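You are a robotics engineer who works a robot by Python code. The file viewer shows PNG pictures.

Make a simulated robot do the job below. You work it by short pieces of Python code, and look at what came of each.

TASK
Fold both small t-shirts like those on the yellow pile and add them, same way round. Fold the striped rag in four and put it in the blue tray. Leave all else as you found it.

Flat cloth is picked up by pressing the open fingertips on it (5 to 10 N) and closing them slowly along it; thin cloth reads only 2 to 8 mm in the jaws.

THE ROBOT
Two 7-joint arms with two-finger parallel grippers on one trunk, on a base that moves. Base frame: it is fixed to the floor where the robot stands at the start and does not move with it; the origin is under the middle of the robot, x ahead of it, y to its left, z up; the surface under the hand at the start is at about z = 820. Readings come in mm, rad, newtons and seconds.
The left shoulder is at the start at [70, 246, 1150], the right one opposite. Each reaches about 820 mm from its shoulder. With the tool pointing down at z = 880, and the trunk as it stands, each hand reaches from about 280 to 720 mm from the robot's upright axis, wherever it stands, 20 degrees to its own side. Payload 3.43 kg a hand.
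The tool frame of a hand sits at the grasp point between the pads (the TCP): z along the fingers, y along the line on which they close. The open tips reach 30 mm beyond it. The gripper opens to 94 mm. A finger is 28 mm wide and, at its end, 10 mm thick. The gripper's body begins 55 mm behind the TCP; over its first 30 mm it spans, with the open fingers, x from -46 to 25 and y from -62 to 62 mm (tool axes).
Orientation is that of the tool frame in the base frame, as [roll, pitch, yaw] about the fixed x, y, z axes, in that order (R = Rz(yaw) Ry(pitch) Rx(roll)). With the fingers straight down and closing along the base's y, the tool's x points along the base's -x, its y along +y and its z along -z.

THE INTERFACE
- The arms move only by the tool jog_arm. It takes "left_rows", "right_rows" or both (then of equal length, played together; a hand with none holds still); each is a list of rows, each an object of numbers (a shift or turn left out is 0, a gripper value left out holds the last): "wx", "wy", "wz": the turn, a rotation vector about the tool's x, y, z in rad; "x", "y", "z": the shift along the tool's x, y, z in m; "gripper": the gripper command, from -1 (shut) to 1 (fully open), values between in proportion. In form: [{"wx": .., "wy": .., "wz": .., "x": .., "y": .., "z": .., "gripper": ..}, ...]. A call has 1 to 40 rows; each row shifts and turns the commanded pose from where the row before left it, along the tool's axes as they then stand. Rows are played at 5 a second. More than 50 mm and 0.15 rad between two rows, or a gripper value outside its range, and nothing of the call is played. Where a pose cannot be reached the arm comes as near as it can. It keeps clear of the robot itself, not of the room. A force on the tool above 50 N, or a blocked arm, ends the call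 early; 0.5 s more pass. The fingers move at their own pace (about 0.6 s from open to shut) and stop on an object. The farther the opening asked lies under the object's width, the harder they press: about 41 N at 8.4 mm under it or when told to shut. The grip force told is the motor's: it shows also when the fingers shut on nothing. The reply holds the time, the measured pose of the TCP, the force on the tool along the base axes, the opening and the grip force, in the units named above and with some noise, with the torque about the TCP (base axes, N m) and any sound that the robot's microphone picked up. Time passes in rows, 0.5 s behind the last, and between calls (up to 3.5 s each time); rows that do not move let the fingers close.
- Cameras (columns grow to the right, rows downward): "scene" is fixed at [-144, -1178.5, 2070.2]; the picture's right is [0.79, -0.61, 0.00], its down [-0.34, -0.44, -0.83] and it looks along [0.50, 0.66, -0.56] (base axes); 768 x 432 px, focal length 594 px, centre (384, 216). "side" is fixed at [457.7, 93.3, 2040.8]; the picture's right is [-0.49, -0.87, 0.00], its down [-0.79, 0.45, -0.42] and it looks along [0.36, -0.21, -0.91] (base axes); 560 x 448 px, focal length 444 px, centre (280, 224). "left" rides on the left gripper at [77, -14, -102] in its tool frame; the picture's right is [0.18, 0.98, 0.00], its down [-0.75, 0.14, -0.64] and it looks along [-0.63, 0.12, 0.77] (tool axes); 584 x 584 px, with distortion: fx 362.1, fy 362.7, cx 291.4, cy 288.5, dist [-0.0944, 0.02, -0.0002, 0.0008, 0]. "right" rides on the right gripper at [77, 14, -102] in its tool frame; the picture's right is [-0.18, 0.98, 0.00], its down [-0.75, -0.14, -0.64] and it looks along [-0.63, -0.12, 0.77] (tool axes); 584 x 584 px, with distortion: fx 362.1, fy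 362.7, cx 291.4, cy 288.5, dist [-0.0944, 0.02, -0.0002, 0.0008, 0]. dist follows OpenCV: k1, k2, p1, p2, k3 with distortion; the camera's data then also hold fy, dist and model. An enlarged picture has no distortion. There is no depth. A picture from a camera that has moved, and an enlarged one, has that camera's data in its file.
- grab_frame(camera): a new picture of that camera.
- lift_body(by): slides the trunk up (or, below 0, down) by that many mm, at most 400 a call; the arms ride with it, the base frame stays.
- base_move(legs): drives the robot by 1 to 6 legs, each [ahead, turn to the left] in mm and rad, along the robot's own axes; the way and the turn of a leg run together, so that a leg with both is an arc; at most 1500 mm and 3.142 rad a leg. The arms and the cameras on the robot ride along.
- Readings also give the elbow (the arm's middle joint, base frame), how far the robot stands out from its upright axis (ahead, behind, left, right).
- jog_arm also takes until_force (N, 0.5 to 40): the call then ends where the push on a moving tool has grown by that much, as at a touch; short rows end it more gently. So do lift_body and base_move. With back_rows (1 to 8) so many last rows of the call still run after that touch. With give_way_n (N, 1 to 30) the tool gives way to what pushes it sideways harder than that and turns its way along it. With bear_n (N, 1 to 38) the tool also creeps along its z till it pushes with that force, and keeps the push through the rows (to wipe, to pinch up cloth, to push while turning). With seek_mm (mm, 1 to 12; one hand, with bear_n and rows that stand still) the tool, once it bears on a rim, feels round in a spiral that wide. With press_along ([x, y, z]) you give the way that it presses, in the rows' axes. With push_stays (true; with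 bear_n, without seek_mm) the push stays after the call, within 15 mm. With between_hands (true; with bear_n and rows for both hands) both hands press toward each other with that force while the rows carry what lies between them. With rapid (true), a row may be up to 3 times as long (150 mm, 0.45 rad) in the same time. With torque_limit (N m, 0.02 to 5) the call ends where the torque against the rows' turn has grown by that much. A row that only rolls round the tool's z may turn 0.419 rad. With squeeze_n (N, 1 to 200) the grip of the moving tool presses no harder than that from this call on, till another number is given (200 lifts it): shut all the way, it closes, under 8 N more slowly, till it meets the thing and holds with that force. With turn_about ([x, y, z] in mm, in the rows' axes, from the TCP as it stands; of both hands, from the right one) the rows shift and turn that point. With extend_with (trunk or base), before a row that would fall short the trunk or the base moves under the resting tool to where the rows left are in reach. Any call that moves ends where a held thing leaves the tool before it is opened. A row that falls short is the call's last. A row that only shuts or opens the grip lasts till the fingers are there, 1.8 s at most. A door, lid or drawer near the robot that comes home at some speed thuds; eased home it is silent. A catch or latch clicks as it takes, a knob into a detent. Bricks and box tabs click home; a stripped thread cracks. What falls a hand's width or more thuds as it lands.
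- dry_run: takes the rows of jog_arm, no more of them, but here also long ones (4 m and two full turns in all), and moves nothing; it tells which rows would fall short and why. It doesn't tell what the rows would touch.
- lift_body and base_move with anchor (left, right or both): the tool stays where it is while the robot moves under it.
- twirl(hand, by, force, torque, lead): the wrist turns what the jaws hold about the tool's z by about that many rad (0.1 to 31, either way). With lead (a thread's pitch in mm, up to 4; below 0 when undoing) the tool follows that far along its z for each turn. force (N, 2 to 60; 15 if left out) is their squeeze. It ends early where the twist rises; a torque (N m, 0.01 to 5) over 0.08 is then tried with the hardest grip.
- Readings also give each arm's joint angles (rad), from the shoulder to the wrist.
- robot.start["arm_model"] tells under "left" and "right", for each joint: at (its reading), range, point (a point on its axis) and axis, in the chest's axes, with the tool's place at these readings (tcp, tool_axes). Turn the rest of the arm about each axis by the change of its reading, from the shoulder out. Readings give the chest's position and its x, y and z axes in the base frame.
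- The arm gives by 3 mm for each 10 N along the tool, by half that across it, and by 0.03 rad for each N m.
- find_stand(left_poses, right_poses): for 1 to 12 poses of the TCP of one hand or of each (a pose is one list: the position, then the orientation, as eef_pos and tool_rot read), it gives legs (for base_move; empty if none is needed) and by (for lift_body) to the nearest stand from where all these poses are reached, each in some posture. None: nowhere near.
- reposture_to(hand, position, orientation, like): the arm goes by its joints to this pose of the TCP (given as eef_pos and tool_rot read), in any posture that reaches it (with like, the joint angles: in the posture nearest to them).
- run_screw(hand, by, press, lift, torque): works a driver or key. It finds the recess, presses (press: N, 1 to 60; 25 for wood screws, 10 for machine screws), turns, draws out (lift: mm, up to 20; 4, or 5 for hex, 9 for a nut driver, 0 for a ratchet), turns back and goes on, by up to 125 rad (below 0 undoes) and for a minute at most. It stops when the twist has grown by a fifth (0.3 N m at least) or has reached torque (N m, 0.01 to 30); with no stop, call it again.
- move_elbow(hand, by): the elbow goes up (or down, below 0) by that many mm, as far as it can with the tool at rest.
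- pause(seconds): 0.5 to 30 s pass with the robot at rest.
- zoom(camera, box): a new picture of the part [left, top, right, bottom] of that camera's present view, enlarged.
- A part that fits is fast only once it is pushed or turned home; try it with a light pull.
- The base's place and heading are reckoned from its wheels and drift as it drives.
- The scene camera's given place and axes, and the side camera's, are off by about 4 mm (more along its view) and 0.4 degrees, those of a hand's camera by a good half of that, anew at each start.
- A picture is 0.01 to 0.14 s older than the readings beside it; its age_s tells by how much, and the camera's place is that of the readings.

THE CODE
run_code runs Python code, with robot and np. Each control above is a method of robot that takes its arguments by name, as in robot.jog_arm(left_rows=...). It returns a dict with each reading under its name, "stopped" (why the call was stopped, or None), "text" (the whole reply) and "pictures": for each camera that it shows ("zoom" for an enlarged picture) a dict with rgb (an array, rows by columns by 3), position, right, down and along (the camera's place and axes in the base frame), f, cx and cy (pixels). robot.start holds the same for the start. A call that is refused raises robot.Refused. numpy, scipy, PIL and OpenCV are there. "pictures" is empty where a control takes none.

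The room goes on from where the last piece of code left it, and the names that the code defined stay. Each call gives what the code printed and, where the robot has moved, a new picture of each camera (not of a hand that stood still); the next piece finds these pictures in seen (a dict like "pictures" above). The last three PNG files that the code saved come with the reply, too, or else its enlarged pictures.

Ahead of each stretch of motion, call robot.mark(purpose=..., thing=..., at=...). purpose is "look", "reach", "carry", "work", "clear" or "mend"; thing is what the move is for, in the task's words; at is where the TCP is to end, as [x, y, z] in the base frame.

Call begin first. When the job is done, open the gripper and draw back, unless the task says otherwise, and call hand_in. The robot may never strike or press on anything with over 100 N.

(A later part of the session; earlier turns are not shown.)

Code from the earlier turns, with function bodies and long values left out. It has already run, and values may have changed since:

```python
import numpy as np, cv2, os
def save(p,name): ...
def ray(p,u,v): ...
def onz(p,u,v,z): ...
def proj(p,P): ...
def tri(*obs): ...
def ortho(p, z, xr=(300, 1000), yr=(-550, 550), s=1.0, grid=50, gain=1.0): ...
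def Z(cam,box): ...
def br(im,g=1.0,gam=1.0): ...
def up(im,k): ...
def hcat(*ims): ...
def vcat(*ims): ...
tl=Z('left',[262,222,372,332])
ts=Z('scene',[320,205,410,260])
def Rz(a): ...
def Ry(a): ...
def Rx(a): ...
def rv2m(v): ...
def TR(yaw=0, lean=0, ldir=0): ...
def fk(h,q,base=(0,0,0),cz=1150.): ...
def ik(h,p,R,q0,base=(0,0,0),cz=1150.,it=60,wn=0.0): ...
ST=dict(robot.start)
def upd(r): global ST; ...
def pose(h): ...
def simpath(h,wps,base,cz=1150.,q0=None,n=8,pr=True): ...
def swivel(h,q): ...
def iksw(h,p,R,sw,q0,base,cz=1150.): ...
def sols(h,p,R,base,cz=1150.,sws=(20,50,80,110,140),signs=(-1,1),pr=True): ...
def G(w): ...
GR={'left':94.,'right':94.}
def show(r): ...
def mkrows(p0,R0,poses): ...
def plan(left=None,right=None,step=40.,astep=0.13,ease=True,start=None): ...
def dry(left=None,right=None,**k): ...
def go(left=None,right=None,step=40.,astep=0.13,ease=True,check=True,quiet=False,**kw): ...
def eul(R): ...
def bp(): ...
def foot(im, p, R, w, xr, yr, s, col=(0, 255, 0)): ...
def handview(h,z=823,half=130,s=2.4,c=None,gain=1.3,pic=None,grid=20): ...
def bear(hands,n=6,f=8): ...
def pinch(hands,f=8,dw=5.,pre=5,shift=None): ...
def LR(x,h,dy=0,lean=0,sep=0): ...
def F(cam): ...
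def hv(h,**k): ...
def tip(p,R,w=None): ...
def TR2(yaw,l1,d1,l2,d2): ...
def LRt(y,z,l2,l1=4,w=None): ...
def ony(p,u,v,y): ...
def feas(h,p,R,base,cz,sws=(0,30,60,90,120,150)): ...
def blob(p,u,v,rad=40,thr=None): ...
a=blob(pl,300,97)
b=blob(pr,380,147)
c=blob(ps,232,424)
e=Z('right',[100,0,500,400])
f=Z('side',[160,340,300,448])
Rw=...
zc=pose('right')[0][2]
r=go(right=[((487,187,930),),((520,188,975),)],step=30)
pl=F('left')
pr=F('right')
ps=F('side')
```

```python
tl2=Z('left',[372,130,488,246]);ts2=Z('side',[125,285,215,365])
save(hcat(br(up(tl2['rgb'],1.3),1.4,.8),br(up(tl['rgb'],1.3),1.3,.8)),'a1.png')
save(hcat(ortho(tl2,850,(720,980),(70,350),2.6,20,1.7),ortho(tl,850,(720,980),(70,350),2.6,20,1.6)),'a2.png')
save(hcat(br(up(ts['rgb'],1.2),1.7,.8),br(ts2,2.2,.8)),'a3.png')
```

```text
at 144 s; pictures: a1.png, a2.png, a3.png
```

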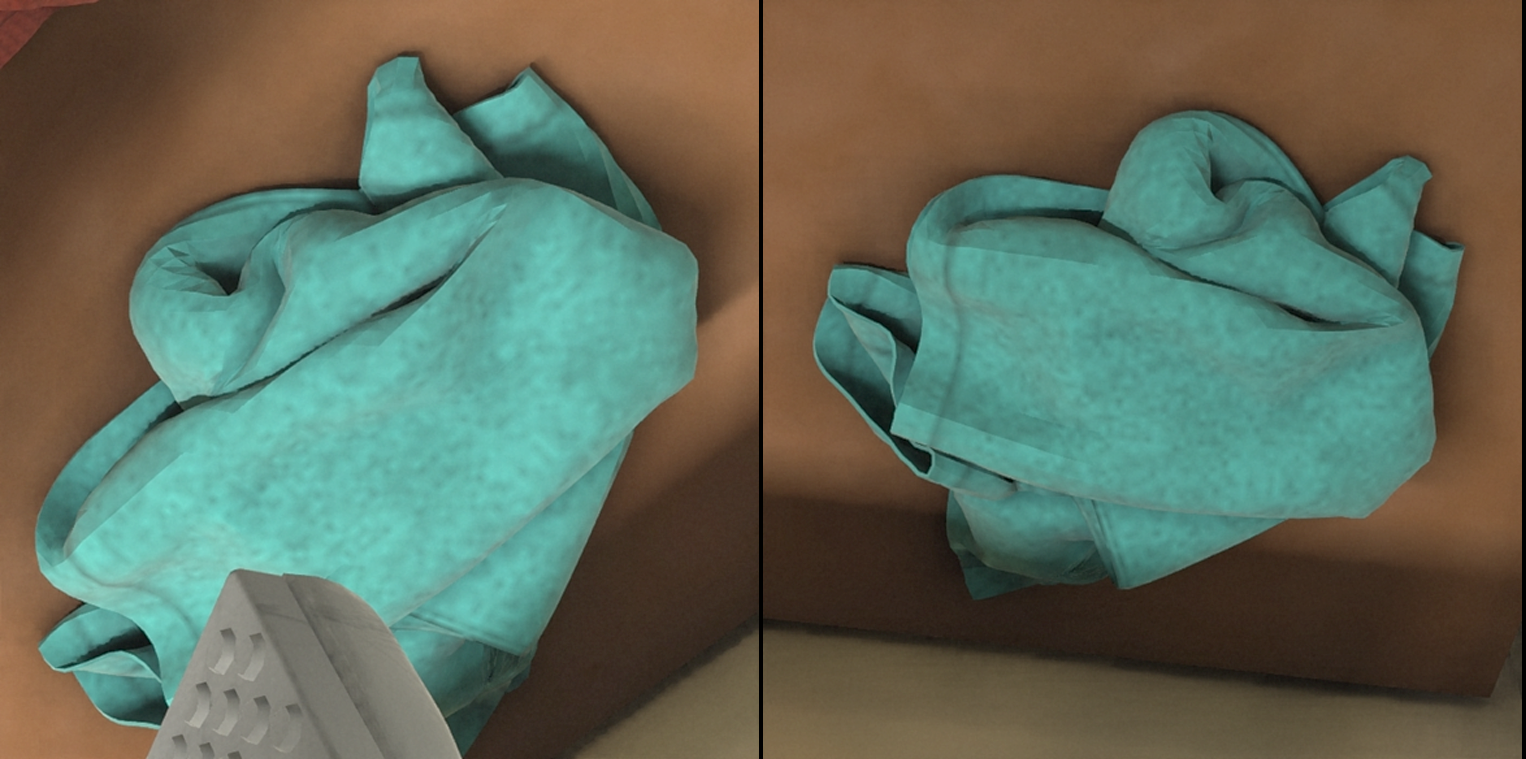

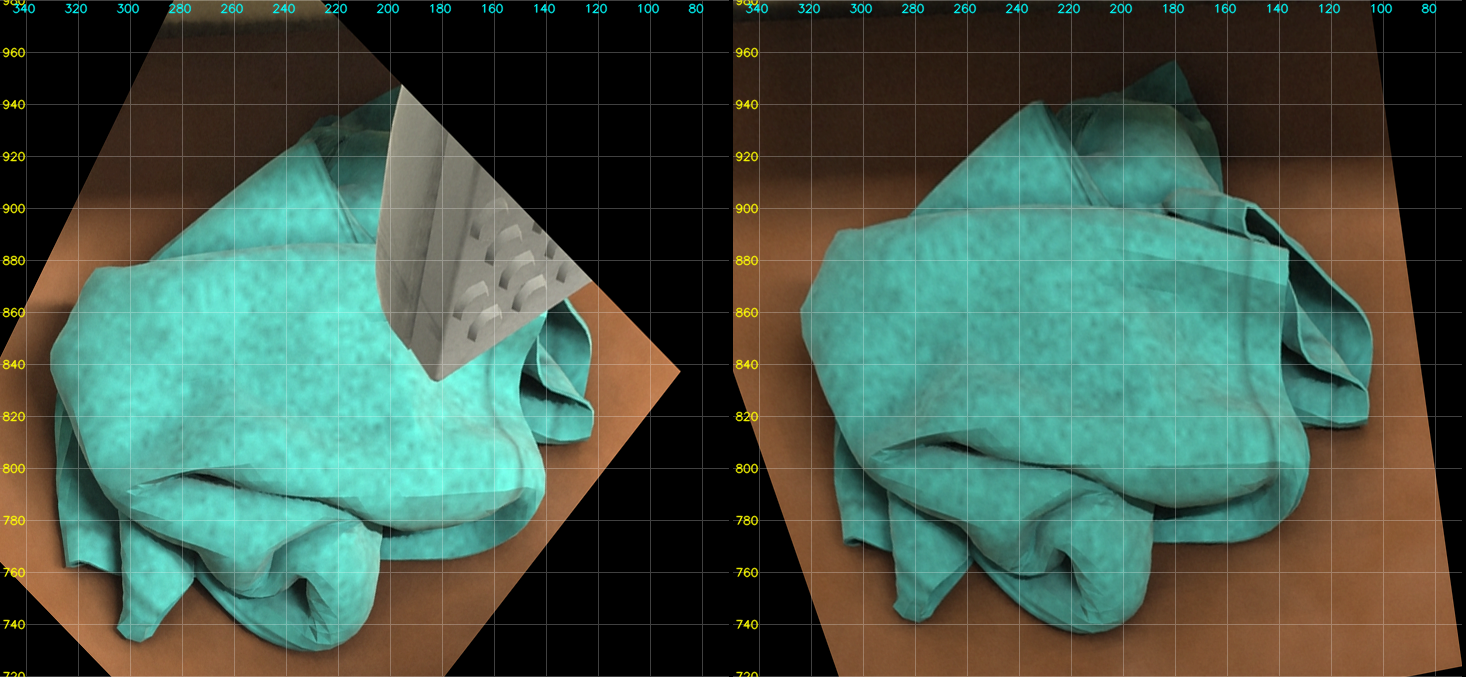

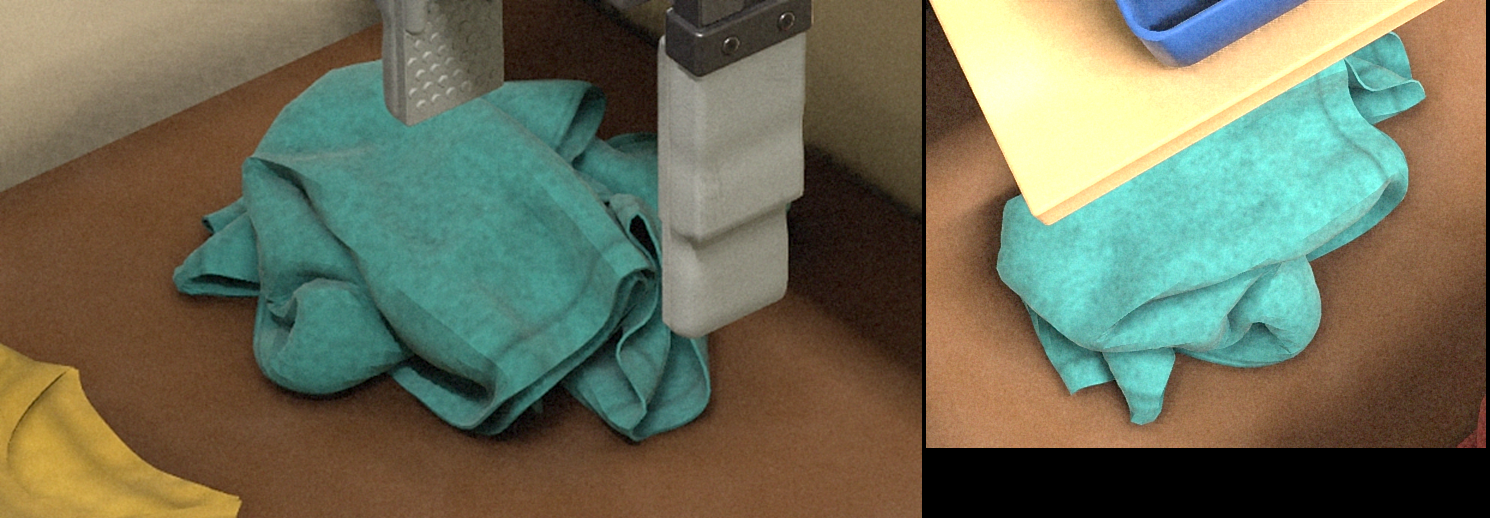

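```python
robot.mark(purpose='reach',thing='teal t-shirt, at its hem',at=[850,130,880])
Rw=[((640,120,965),TR(145,15,3)),((720,75,945),TR(110,30,3)),((790,60,925),TR(93,38,3))]
simpath('right',[x[:2] for x in Rw],bp(),1258,n=4)
r=go(right=Rw,step=40,astep=0.14)
e=Z('right',[150,60,450,360]);save(br(e,2.0,.7),'a1.png')
```

```text
right [640. 120. 965.] q [ 1.32  0.48  1.55  1.71 -1.49 -1.83 -0.14] err 0/0.00 worst 0 elbow [ 636. -213. 1190.] wrist [ 591.  117. 1149.]
right [720.  75. 945.] q [ 1.27  0.63  1.5   1.74 -1.85 -1.73  0.39] err 0/0.00 worst 0 elbow [ 637. -258. 1182.] wrist [ 625.   70. 1110.]
right [790.  60. 925.] q [ 1.22  0.65  1.51  1.59 -2.1  -1.56  0.56] err 0/0.00 worst 0 elbow [ 633. -266. 1170.] wrist [ 673.   54. 1075.]
dry(14 rows): every row is in reach
t=147.3 stop=None base=[169.2, -81.2, 0.542] cz=1258
 left p=[ 489.   212.9 1367.6] rpy=[-180.    0.  123.] F=[0.8, 1.4, -0.4] w=94.0 gf=0 q=[ 2.64  0.42  1.08  1.53  0.08 -2.09  0.11] elb=[177.0, 321.0, 1493.0]
 right p=[790.6  59.6 924.7] rpy=[-142.    0.  -87.] F=[-0.5, -0.4, 1.4] w=92.3 gf=0 q=[ 1.21  0.64  1.52  1.58 -2.1  -1.55  0.54] elb=[629.0, -266.0, 1168.0]
right joints allow a turn about the tool's z of: [2.967, -3.665]
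at 147 s; pictures: scene, right, side, a1.png
```

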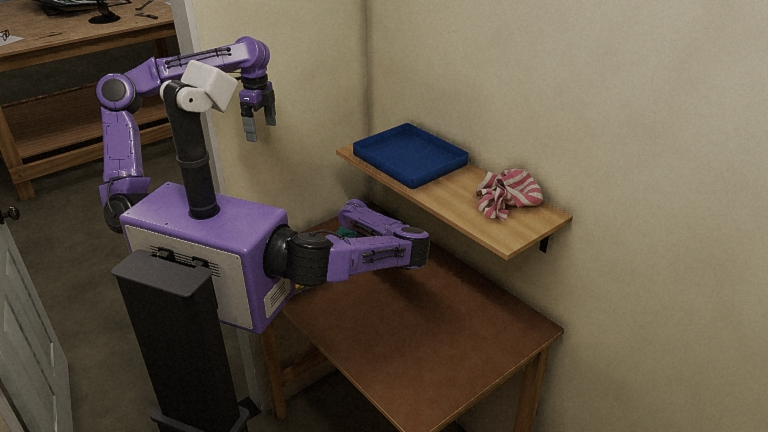

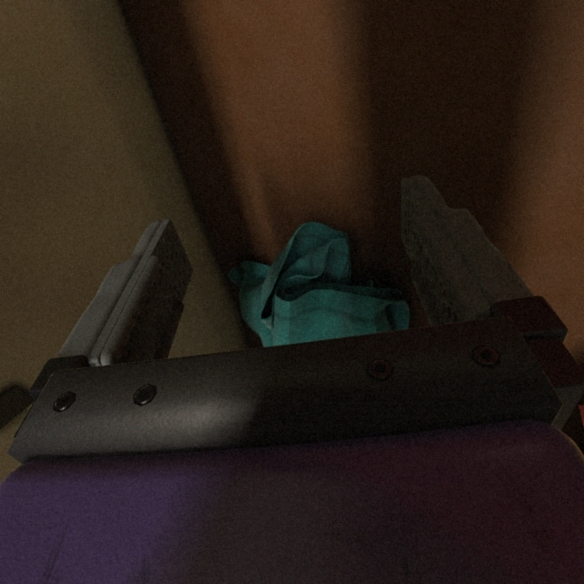

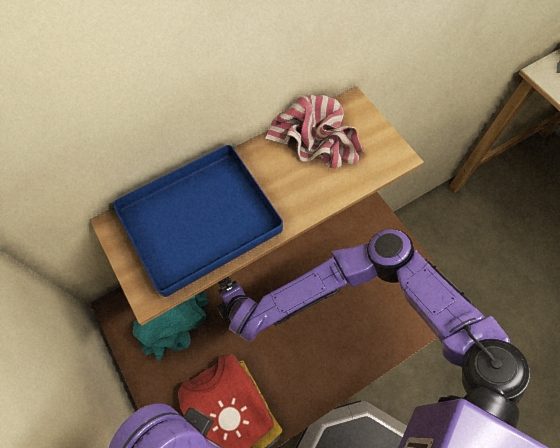

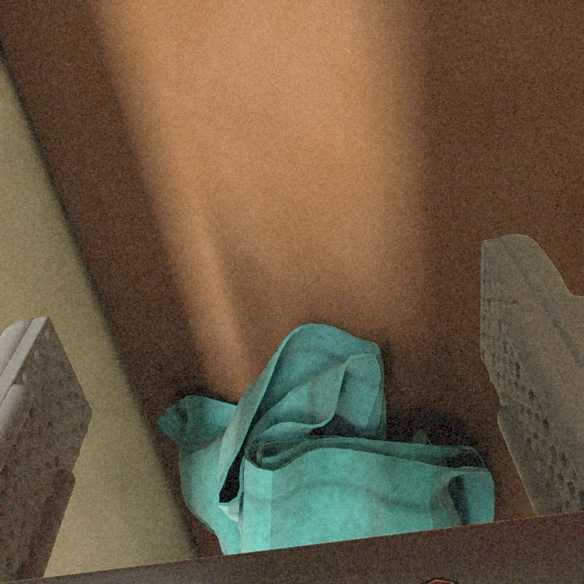

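```python
def ZA(cam,box,n=4):
    ps=[Z(cam,box) for _ in range(n)];p=dict(ps[0]);p['rgb']=np.mean([x['rgb'] for x in ps],0).astype(np.uint8);return p
def rot(im,k): return np.ascontiguousarray(np.rot90(im,k))
e=ZA('right',[250,210,420,350],6);save(br(up(e['rgb'],1.8),2.6,.75),'a1.png')
```

```text
at 147 s; pictures: a1.png
```

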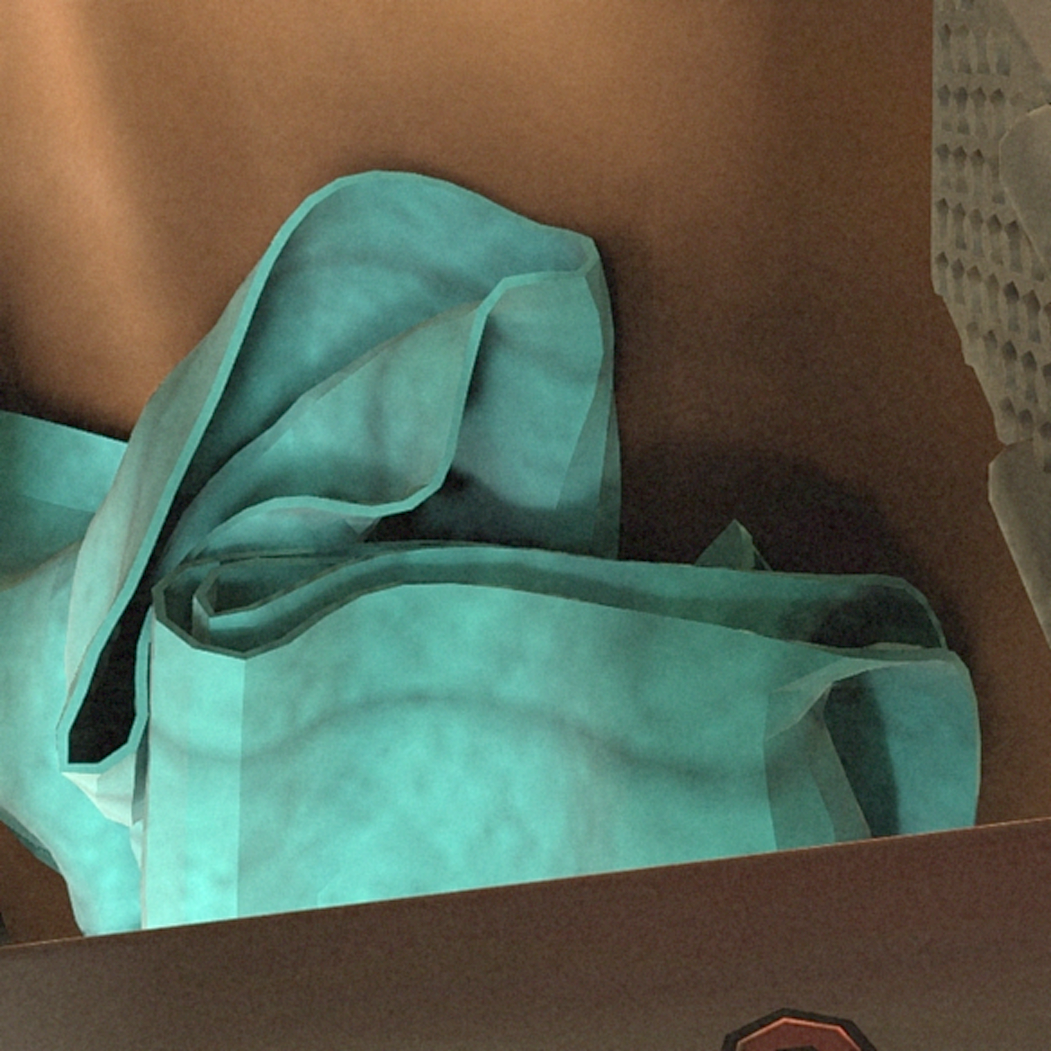

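```python
def shifted(p,d):
    q=dict(p);q['position']=np.array(p['position'])+np.array(d);return q
tl_s=shifted(tl,(-9,4,0))
print('near crease',tri((e,835/1.8,682/1.8),(tl2,64/1.3,552/1.3)))
print('sleeve corner',tri((e,595/1.8,245/1.8),(tl2,40/1.3,650/1.3)),tri((e,595/1.8,245/1.8),(tl_s,72/1.3,266/1.3)))
print('far fold',tri((e,160/1.8,620/1.8),(tl_s,130/1.3,432/1.3)))
print('far band',tri((e,245/1.8,658/1.8),(tl_s,138/1.3,403/1.3)))
print('sleeve far end',tri((e,62/1.8,768/1.8),(tl_s,168/1.3,476/1.3)))
for z in(822,835,850): print('tip',onz(e,735/1.8,525/1.8,z))
```

```text
near crease (array([792.7, 148.5, 843.4]), [1.5, 1.5])
sleeve corner (array([830.3, 116.8, 823.2]), [0.3, 0.3]) (array([826.3, 112.5, 827.8]), [1.2, 1.2])
far fold (array([852.7, 138.2, 877.9]), [0.4, 0.4])
far band (array([840.9, 138.7, 877.4]), [0.8, 0.8])
sleeve far end (array([858.4, 152. , 891.5]), [0.8, 0.8])
tip [814.3 151.9 822. ]
tip [807.3 138.9 835. ]
tip [799.1 124.  850. ]
at 147 s; pictures: none, as the robot has not moved
```

```python
RT=TR(93,22,3)
r=go(right=[tip((800,125,908),TR(93,28,3),70),tip((797,159,890),RT,60),tip((806,160,866),RT)],step=30,quiet=True)
r=go(right=[tip((817,160,838),RT)],step=6,ease=False,until_force=5)
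r=upd(robot.jog_arm(right_rows=[{'gripper':G(w)} for w in(45,30,15,0)]+[{'z':0.0}]));GR['right']=0.;show(r)
e=ZA('right',[150,100,450,350],3);save(br(up(e['rgb'],1.2),2.4,.75),'a1.png')
```

```text
dry(6 rows): every row is in reach
dry(6 rows): every row is in reach
t=150.8 stop=None base=[169.2, -81.2, 0.542] cz=1258
 left p=[ 489.1  213.  1367.5] rpy=[-180.    0.  123.] F=[-0.2, 0.5, -0.3] w=94.0 gf=0 q=[ 2.64  0.42  1.08  1.53  0.07 -2.09  0.11] elb=[177.0, 321.0, 1493.0]
 right p=[805.3 159.9 865.5] rpy=[-158.   -0.  -87.] F=[-0.6, -0.4, 1.4] w=60.2 gf=0 q=[ 1.18  0.13  1.59  0.74 -1.83 -1.34  0.08] elb=[588.0, -126.0, 1148.0]
right joints allow a turn about the tool's z of: [2.967, -2.967]
t=162.4 stop=None base=[169.2, -81.2, 0.542] cz=1258
 left p=[ 489.   213.  1367.5] rpy=[-180.    0.  123.] F=[-0.1, 0.3, -0.5] w=94.0 gf=0 q=[ 2.64  0.42  1.08  1.53  0.07 -2.09  0.11] elb=[177.0, 321.0, 1493.0]
 right p=[805.8 160.2 865.1] rpy=[-158.   -0.  -87.] F=[-0.3, -0.6, 1.4] w=8.4 gf=12 q=[ 1.18  0.13  1.59  0.74 -1.83 -1.33  0.08] elb=[588.0, -125.0, 1148.0]
right joints allow a turn about the tool's z of: [2.967, -2.967]
at 162 s; pictures: scene, right, side, a1.png
```

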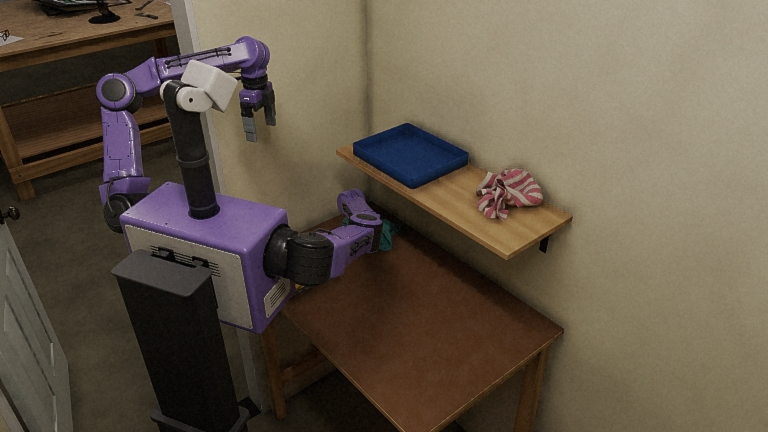

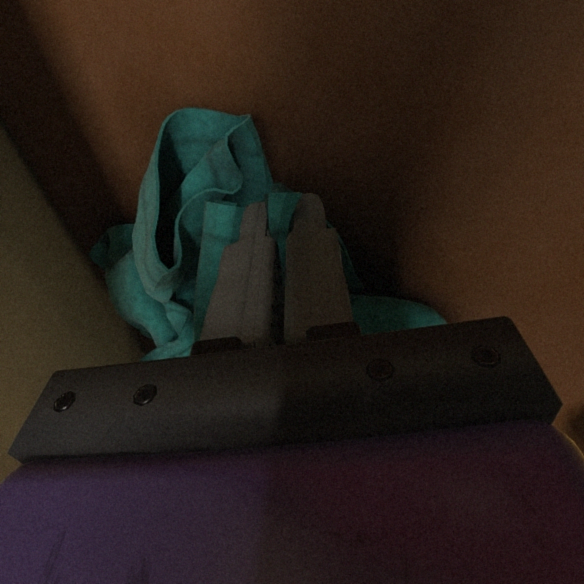

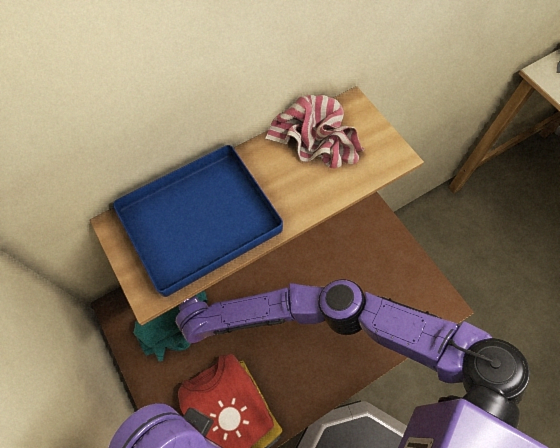

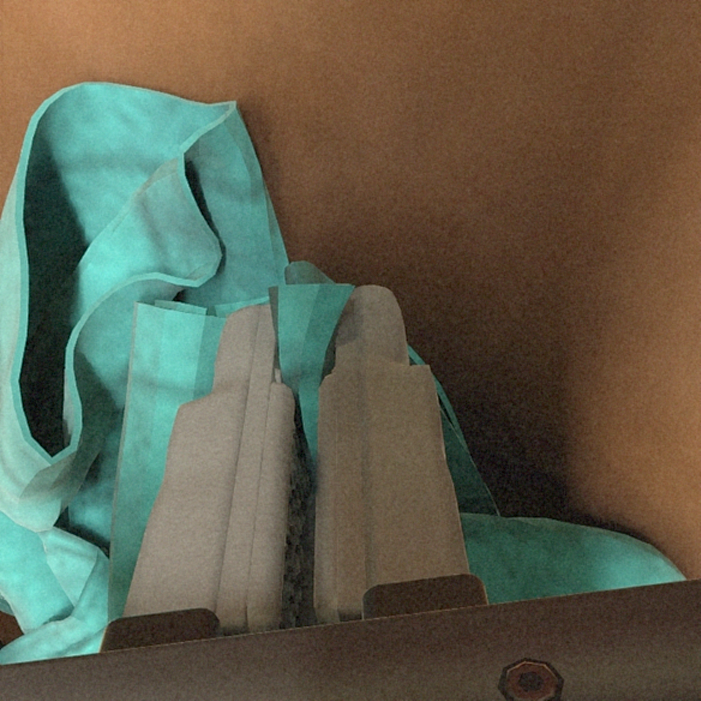

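```python
robot.mark(purpose='carry',thing='teal t-shirt, out to the free part of the table and up to hang',at=[560,-260,1330])
r=go(right=[tip((815,130,872),TR(93,26,3))],step=20,quiet=True)
r=upd(robot.base_move(legs=[[0,-0.72]]));show(r)
```

```text
dry(3 rows): every row is in reach
t=166.4 stop=None base=[165.4, -80.2, -0.21] cz=1259
 left p=[ 603.   -84.3 1367.7] rpy=[-180.    0.   81.] F=[0.0, 1.0, 0.1] w=94.0 gf=0 q=[ 2.64  0.42  1.08  1.53  0.07 -2.08  0.11] elb=[447.0, 207.0, 1494.0]
 right p=[ 775.6 -357.9  899.2] rpy=[-154.    0. -130.] F=[-0.6, -0.3, 0.6] w=8.2 gf=11 q=[ 1.21  0.35  1.58  1.12 -1.88 -1.45  0.27] elb=[428.0, -461.0, 1159.0]
at 166 s; pictures: scene, right, left, side
```

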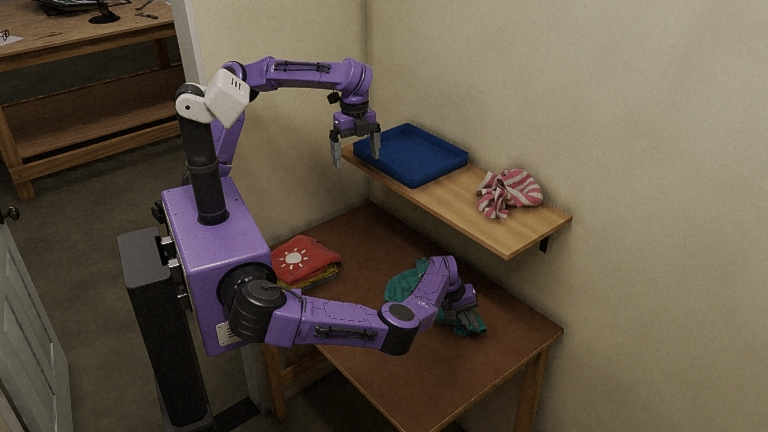

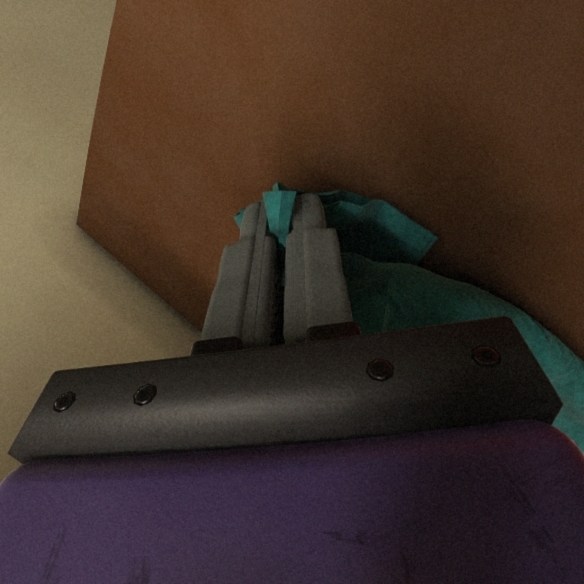

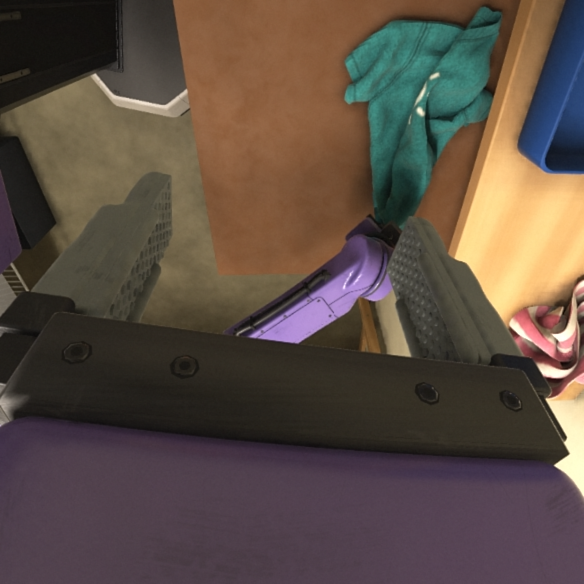

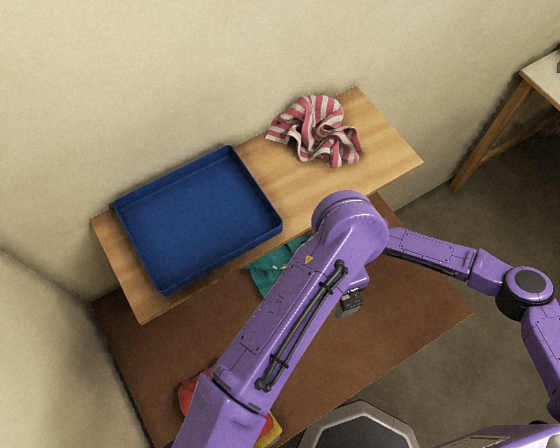

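```python
a=ZA('left',[310,0,540,240],3);b=ZA('scene',[370,245,500,345],3);c=ZA('right',[220,150,520,350],3)
save(hcat(ortho(a,830,(640,1020),(-420,80),1.9,20,1.7)),'a1.png');save(hcat(br(up(a['rgb'],1.5),1.6,.8)),'a2.png');save(hcat(br(b,2,.8),br(c,2.2,.8)),'a3.png')
```

```text
at 166 s; pictures: a1.png, a2.png, a3.png
```

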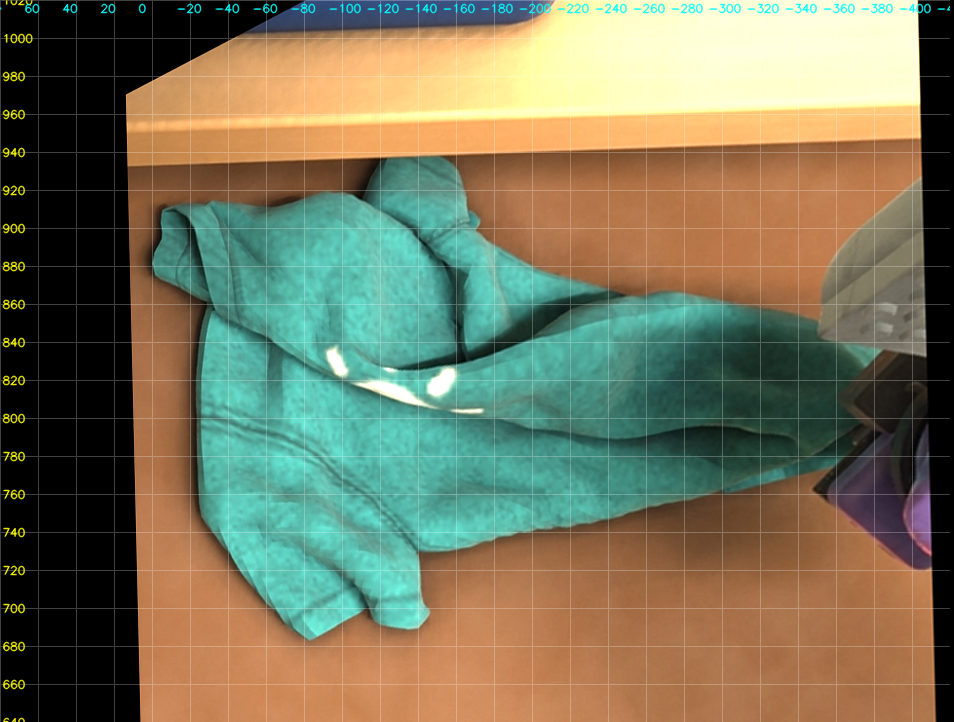

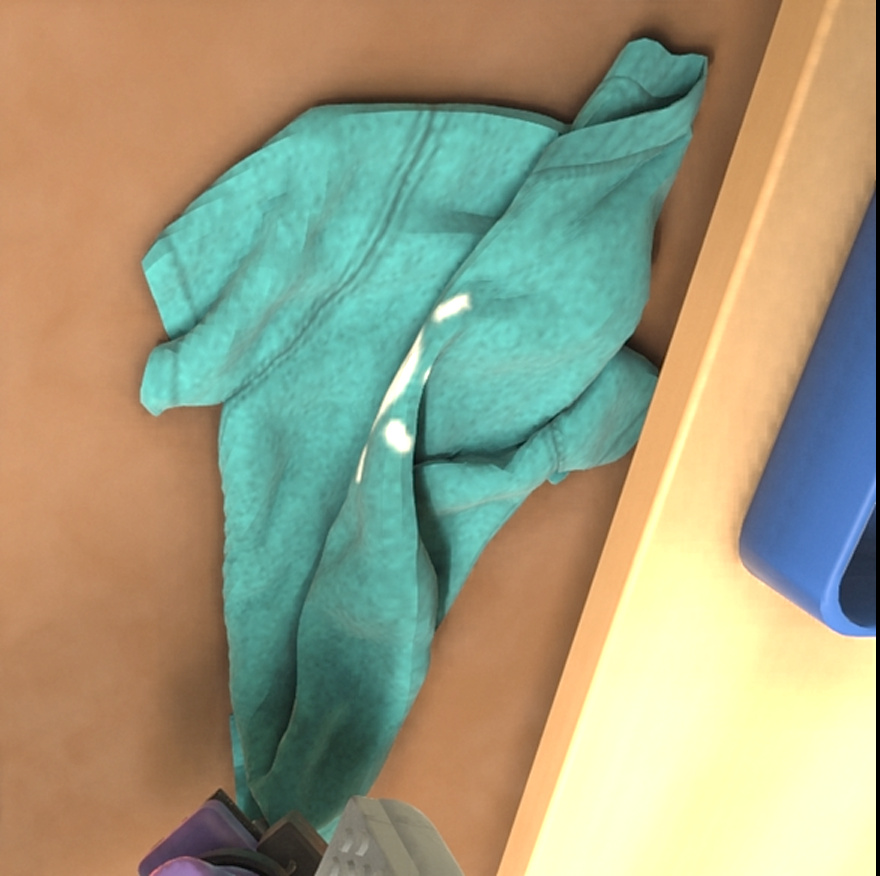

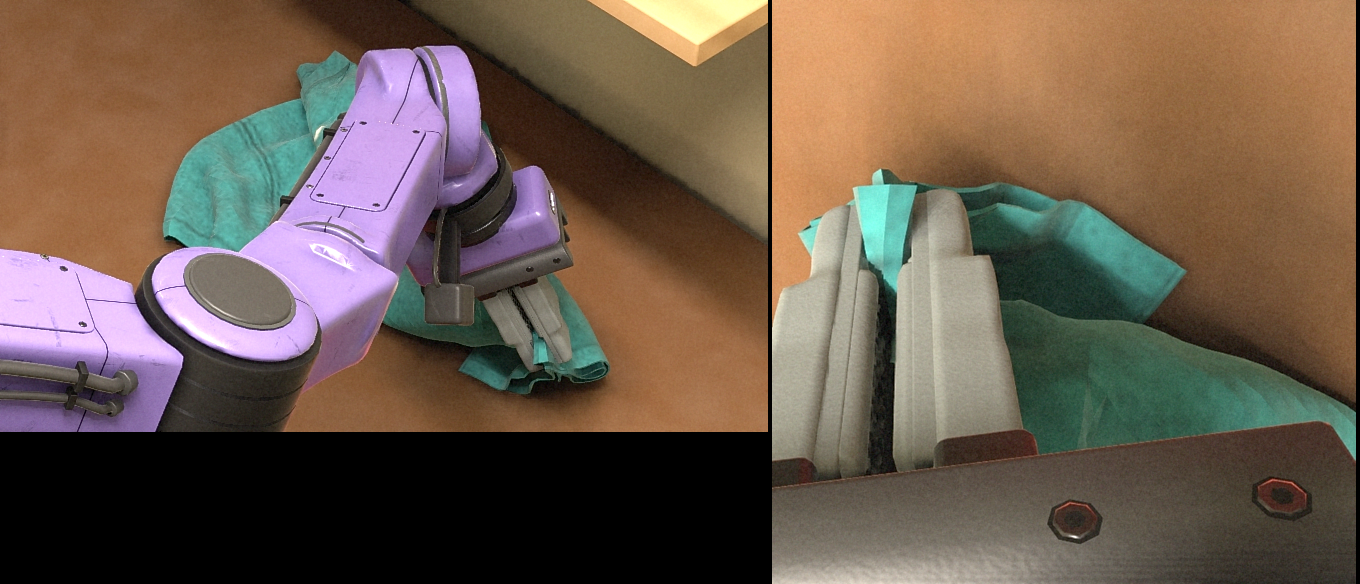

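```python
robot.mark(purpose='reach',thing='teal t-shirt, near sleeve end',at=[724,-76,853])
Lw=[((612,-84,1100),TR(-85),70),((685,-78,930),TR(-73),48),((722,-76,893),TR(-70),48)]
simpath('left',[x[:2] for x in Lw],bp(),1259,n=4)
r=go(left=Lw,step=46)
save(hcat(hv('left',z=826,gain=2.2)),'a1.png')
```

```text
left [ 612.  -84. 1100.] q [ 2.3   0.47  0.89  1.95 -0.66 -1.31  0.22] err 0/0.00 worst 0 elbow [ 517.  209. 1424.] wrist [ 612.  -84. 1290.]
left [685. -78. 930.] q [ 1.89  0.32  0.75  1.6  -0.93 -1.03  0.22] err 0/0.00 worst 0 elbow [ 568.  160. 1326.] wrist [ 685.  -78. 1120.]
left [722. -76. 893.] q [ 1.75  0.28  0.76  1.37 -0.9  -1.03  0.14] err 0/0.00 worst 0 elbow [ 575.  146. 1287.] wrist [ 722.  -76. 1083.]
dry(12 rows): every row is in reach
t=169.5 stop=None base=[165.4, -80.2, -0.21] cz=1260
 left p=[721.4 -75.4 892.4] rpy=[-180.    0.  110.] F=[0.0, 0.5, -0.9] w=46.9 gf=0 q=[ 1.75  0.28  0.75  1.39 -0.91 -1.02  0.15] elb=[576.0, 147.0, 1288.0]
 right p=[ 775.6 -357.3  899.3] rpy=[-154.    0. -130.] F=[-0.7, -0.4, 0.3] w=8.2 gf=11 q=[ 1.21  0.35  1.58  1.12 -1.88 -1.45  0.27] elb=[428.0, -461.0, 1160.0]
left joints allow a turn about the tool's z of: [3.316, -3.665]
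at 169 s; pictures: scene, left, side, a1.png
```

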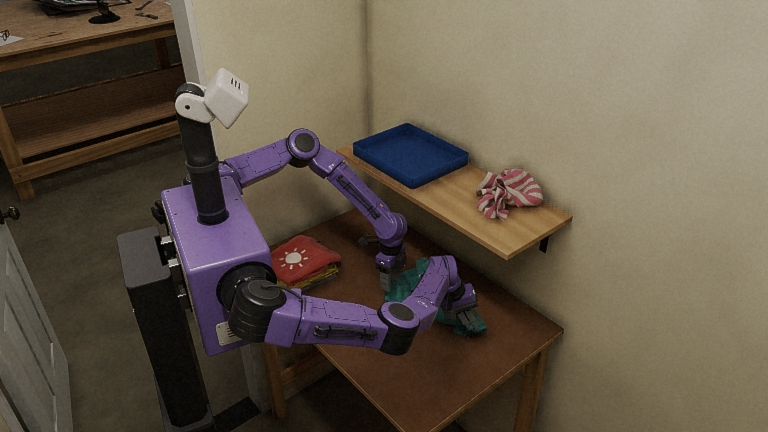

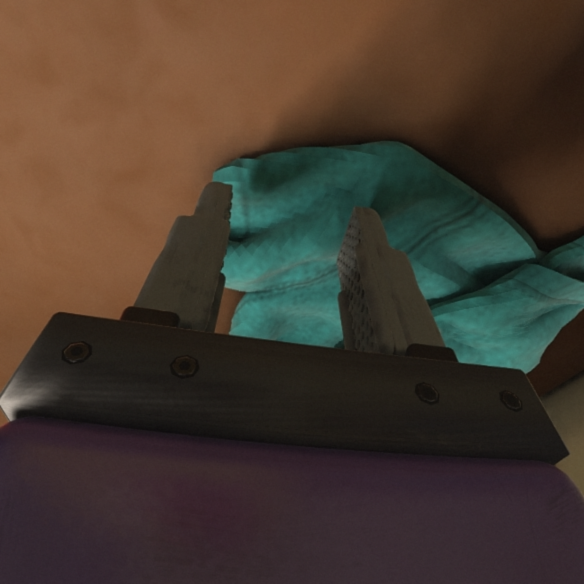

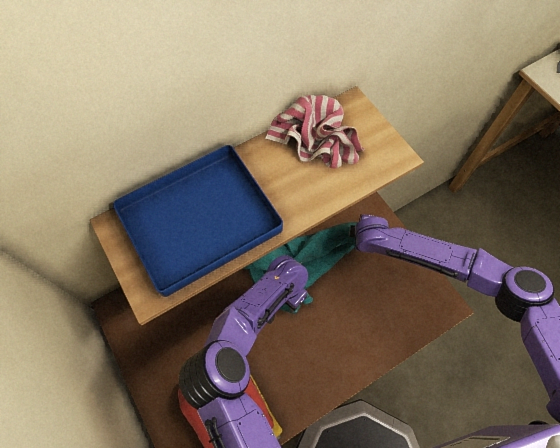

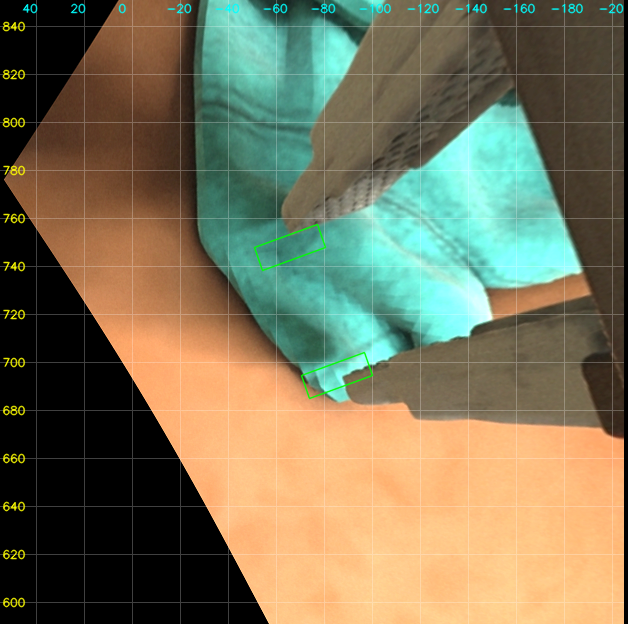

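```python
r=go(left=[((724,-75,860),TR(-70))],step=25,quiet=True)
r=pinch(['left'],pre=5,dw=6,f=8)
if ST['left_grip_width']>2:
    robot.mark(purpose='work',thing='teal t-shirt: hang it from one side to open it',at=[415,-70,1315])
    Lw=[tip((685,-72,875),TR(-74)),tip((595,-70,1045),TR(-82)),tip((480,-70,1225),TR(-88,8,182)),tip((412,-70,1285),TR(-88,15,182))]
    Rw=[tip((722,-368,897),TR(62,22,-25)),tip((615,-370,1050),TR(80,8,-10)),tip((492,-372,1225),TR(92,8,182)),tip((423,-372,1285),TR(92,15,182))]
    simpath('left',[x[:2] for x in Lw],bp(),1259,n=4);simpath('right',[x[:2] for x in Rw],bp(),1259,n=4)
    r=go(left=Lw,right=Rw,step=32)
    b=ZA('scene',[230,170,470,410],2);save(br(up(b['rgb'],1.5),1.8,.75),'a1.png')
```

```text
dry(2 rows): every row is in reach
t=178.1 stop=None base=[165.4, -80.2, -0.21] cz=1260
 left p=[725.6 -75.9 853.5] rpy=[180.   0. 110.] F=[1.0, 0.4, 7.3] w=4.9 gf=10 q=[ 1.66  0.23  0.73  1.28 -0.92 -0.96  0.1 ] elb=[577.0, 132.0, 1261.0]
 right p=[ 775.  -357.3  899.9] rpy=[-154.    0. -130.] F=[-0.4, 0.1, 0.0] w=8.2 gf=10 q=[ 1.21  0.35  1.58  1.12 -1.88 -1.45  0.27] elb=[428.0, -461.0, 1160.0]
left joints allow a turn about the tool's z of: [3.142, -3.665]
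left [685. -72. 905.] q [ 1.85  0.3   0.71  1.57 -0.95 -0.96  0.18] err 0/0.00 worst 0 elbow [ 571.  155. 1314.] wrist [ 685.  -72. 1095.]
left [ 595.  -70. 1075.] q [ 2.33  0.47  0.81  2.04 -0.73 -1.2   0.27] err 0/0.00 worst 0 elbow [ 513.  212. 1428.] wrist [ 595.  -70. 1265.]
left [ 484.2  -69.9 1254.7] q [ 2.71  0.58  1.06  2.11 -0.03 -1.67  0.33] err 0/0.00 worst 0 elbow [ 433.  255. 1485.] wrist [ 511.  -69. 1443.]
left [ 419.8  -69.7 1314. ] q [ 2.82  0.59  1.15  2.08  0.32 -1.85  0.45] err 0/0.00 worst 0 elbow [ 404.  261. 1498.] wrist [ 469.  -68. 1498.]
right [ 711.8 -363.3  924.8] q [ 1.21  0.63  1.6   1.54 -1.8  -1.48  0.16] err 0/0.00 worst 0 elbow [ 383. -528. 1172.] wrist [ 647. -333. 1101.]
right [ 610.9 -369.3 1079.7] q [ 1.47  0.92  1.71  1.94 -1.11 -1.91  0.02] err 0/0.00 worst 0 elbow [ 332. -585. 1244.] wrist [ 585. -365. 1268.]
right [ 496.2 -371.9 1254.7] q [ 2.05  1.    1.59  2.   -0.05 -2.51  0.27] err 0/0.00 worst 0 elbow [ 291. -592. 1342.] wrist [ 523. -371. 1443.]
right [ 430.8 -371.7 1314. ] q [ 2.44  1.03  1.35  2.02  0.46 -2.74  0.48] err 0/0.00 worst 0 elbow [ 249. -588. 1389.] wrist [ 480. -370. 1498.]
dry(19 rows): every row is in reach
t=182.5 stop=None base=[165.4, -80.2, -0.21] cz=1259
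 left p=[ 422.5  -69.7 1313.4] rpy=[-165.   -0.   92.] F=[-0.8, 0.1, -0.8] w=4.6 gf=7 q=[ 2.71  0.62  1.25  2.08  0.27 -1.88  0.55] elb=[428.0, 265.0, 1483.0]
 right p=[ 431.7 -372.1 1313.9] rpy=[165.   0. -88.] F=[0.1, -0.5, -0.1] w=8.2 gf=10 q=[ 2.54  1.02  1.24  2.03  0.4  -2.65  0.37] elb=[241.0, -585.0, 1398.9]
left joints allow a turn about the tool's z of: [4.887, -2.618]
right joints allow a turn about the tool's z of: [2.967, -3.491]
at 183 s; pictures: scene, right, left, side, a1.png
```

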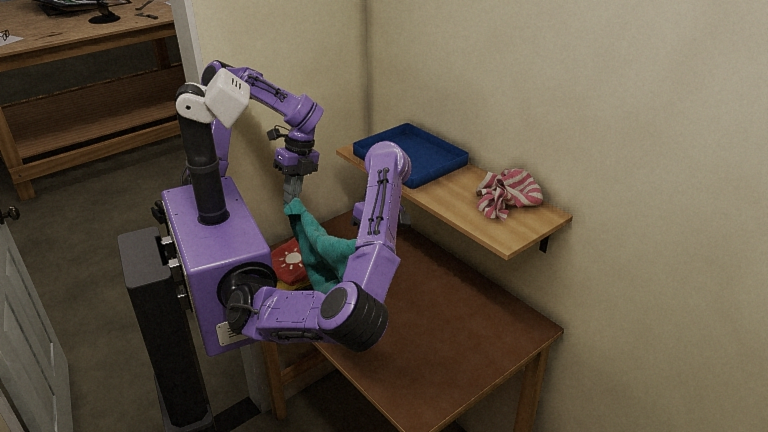

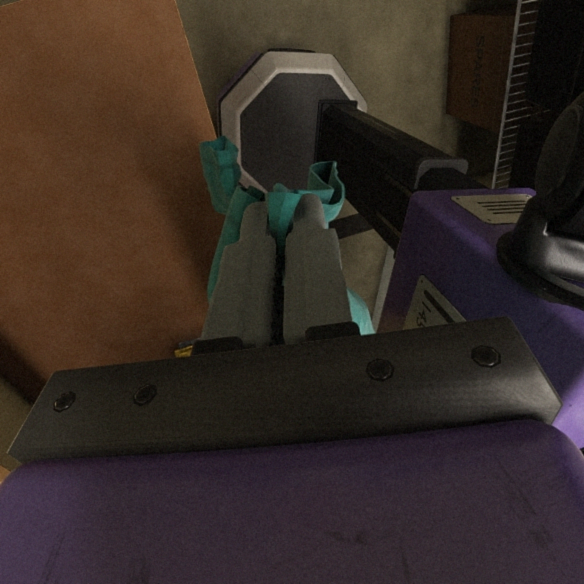

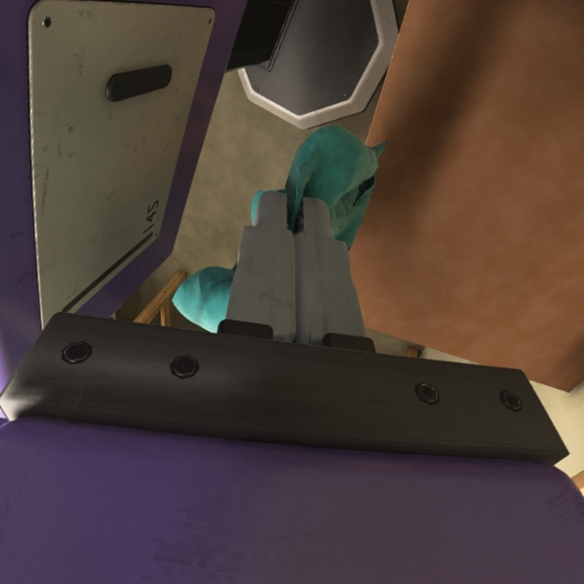

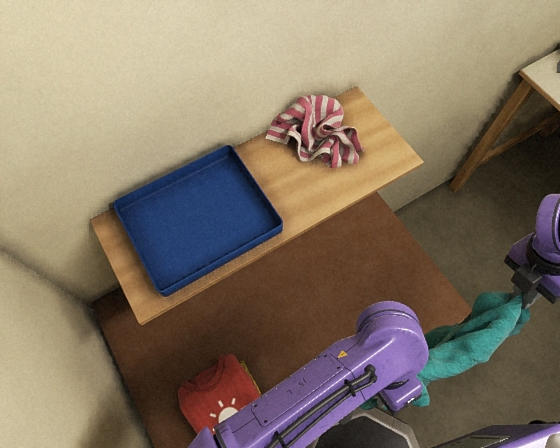

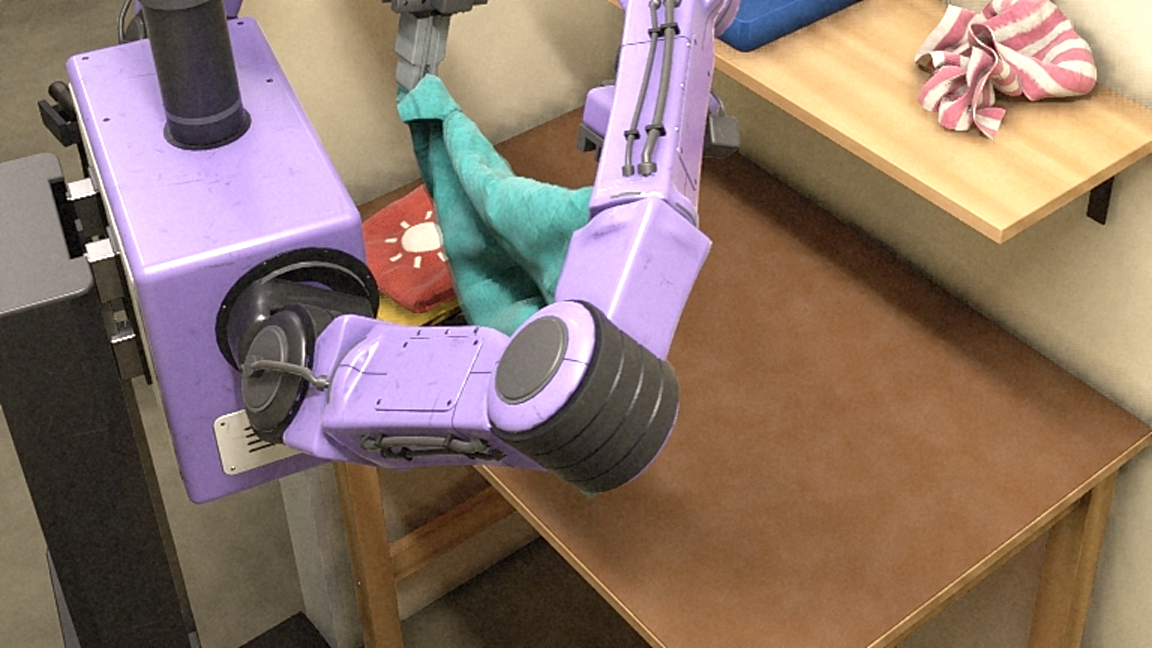

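```python
a=ZA('right',[180,110,380,310],3);b=ZA('side',[400,270,560,420],3);c=ZA('left',[150,100,420,350],2)
save(hcat(br(up(a['rgb'],1.3),2,.75),br(up(b['rgb'],1.5),1.7,.8)),'a1.png');save(br(c,1.4,.8),'a2.png')
```

```text
at 185 s; pictures: a1.png, a2.png
```

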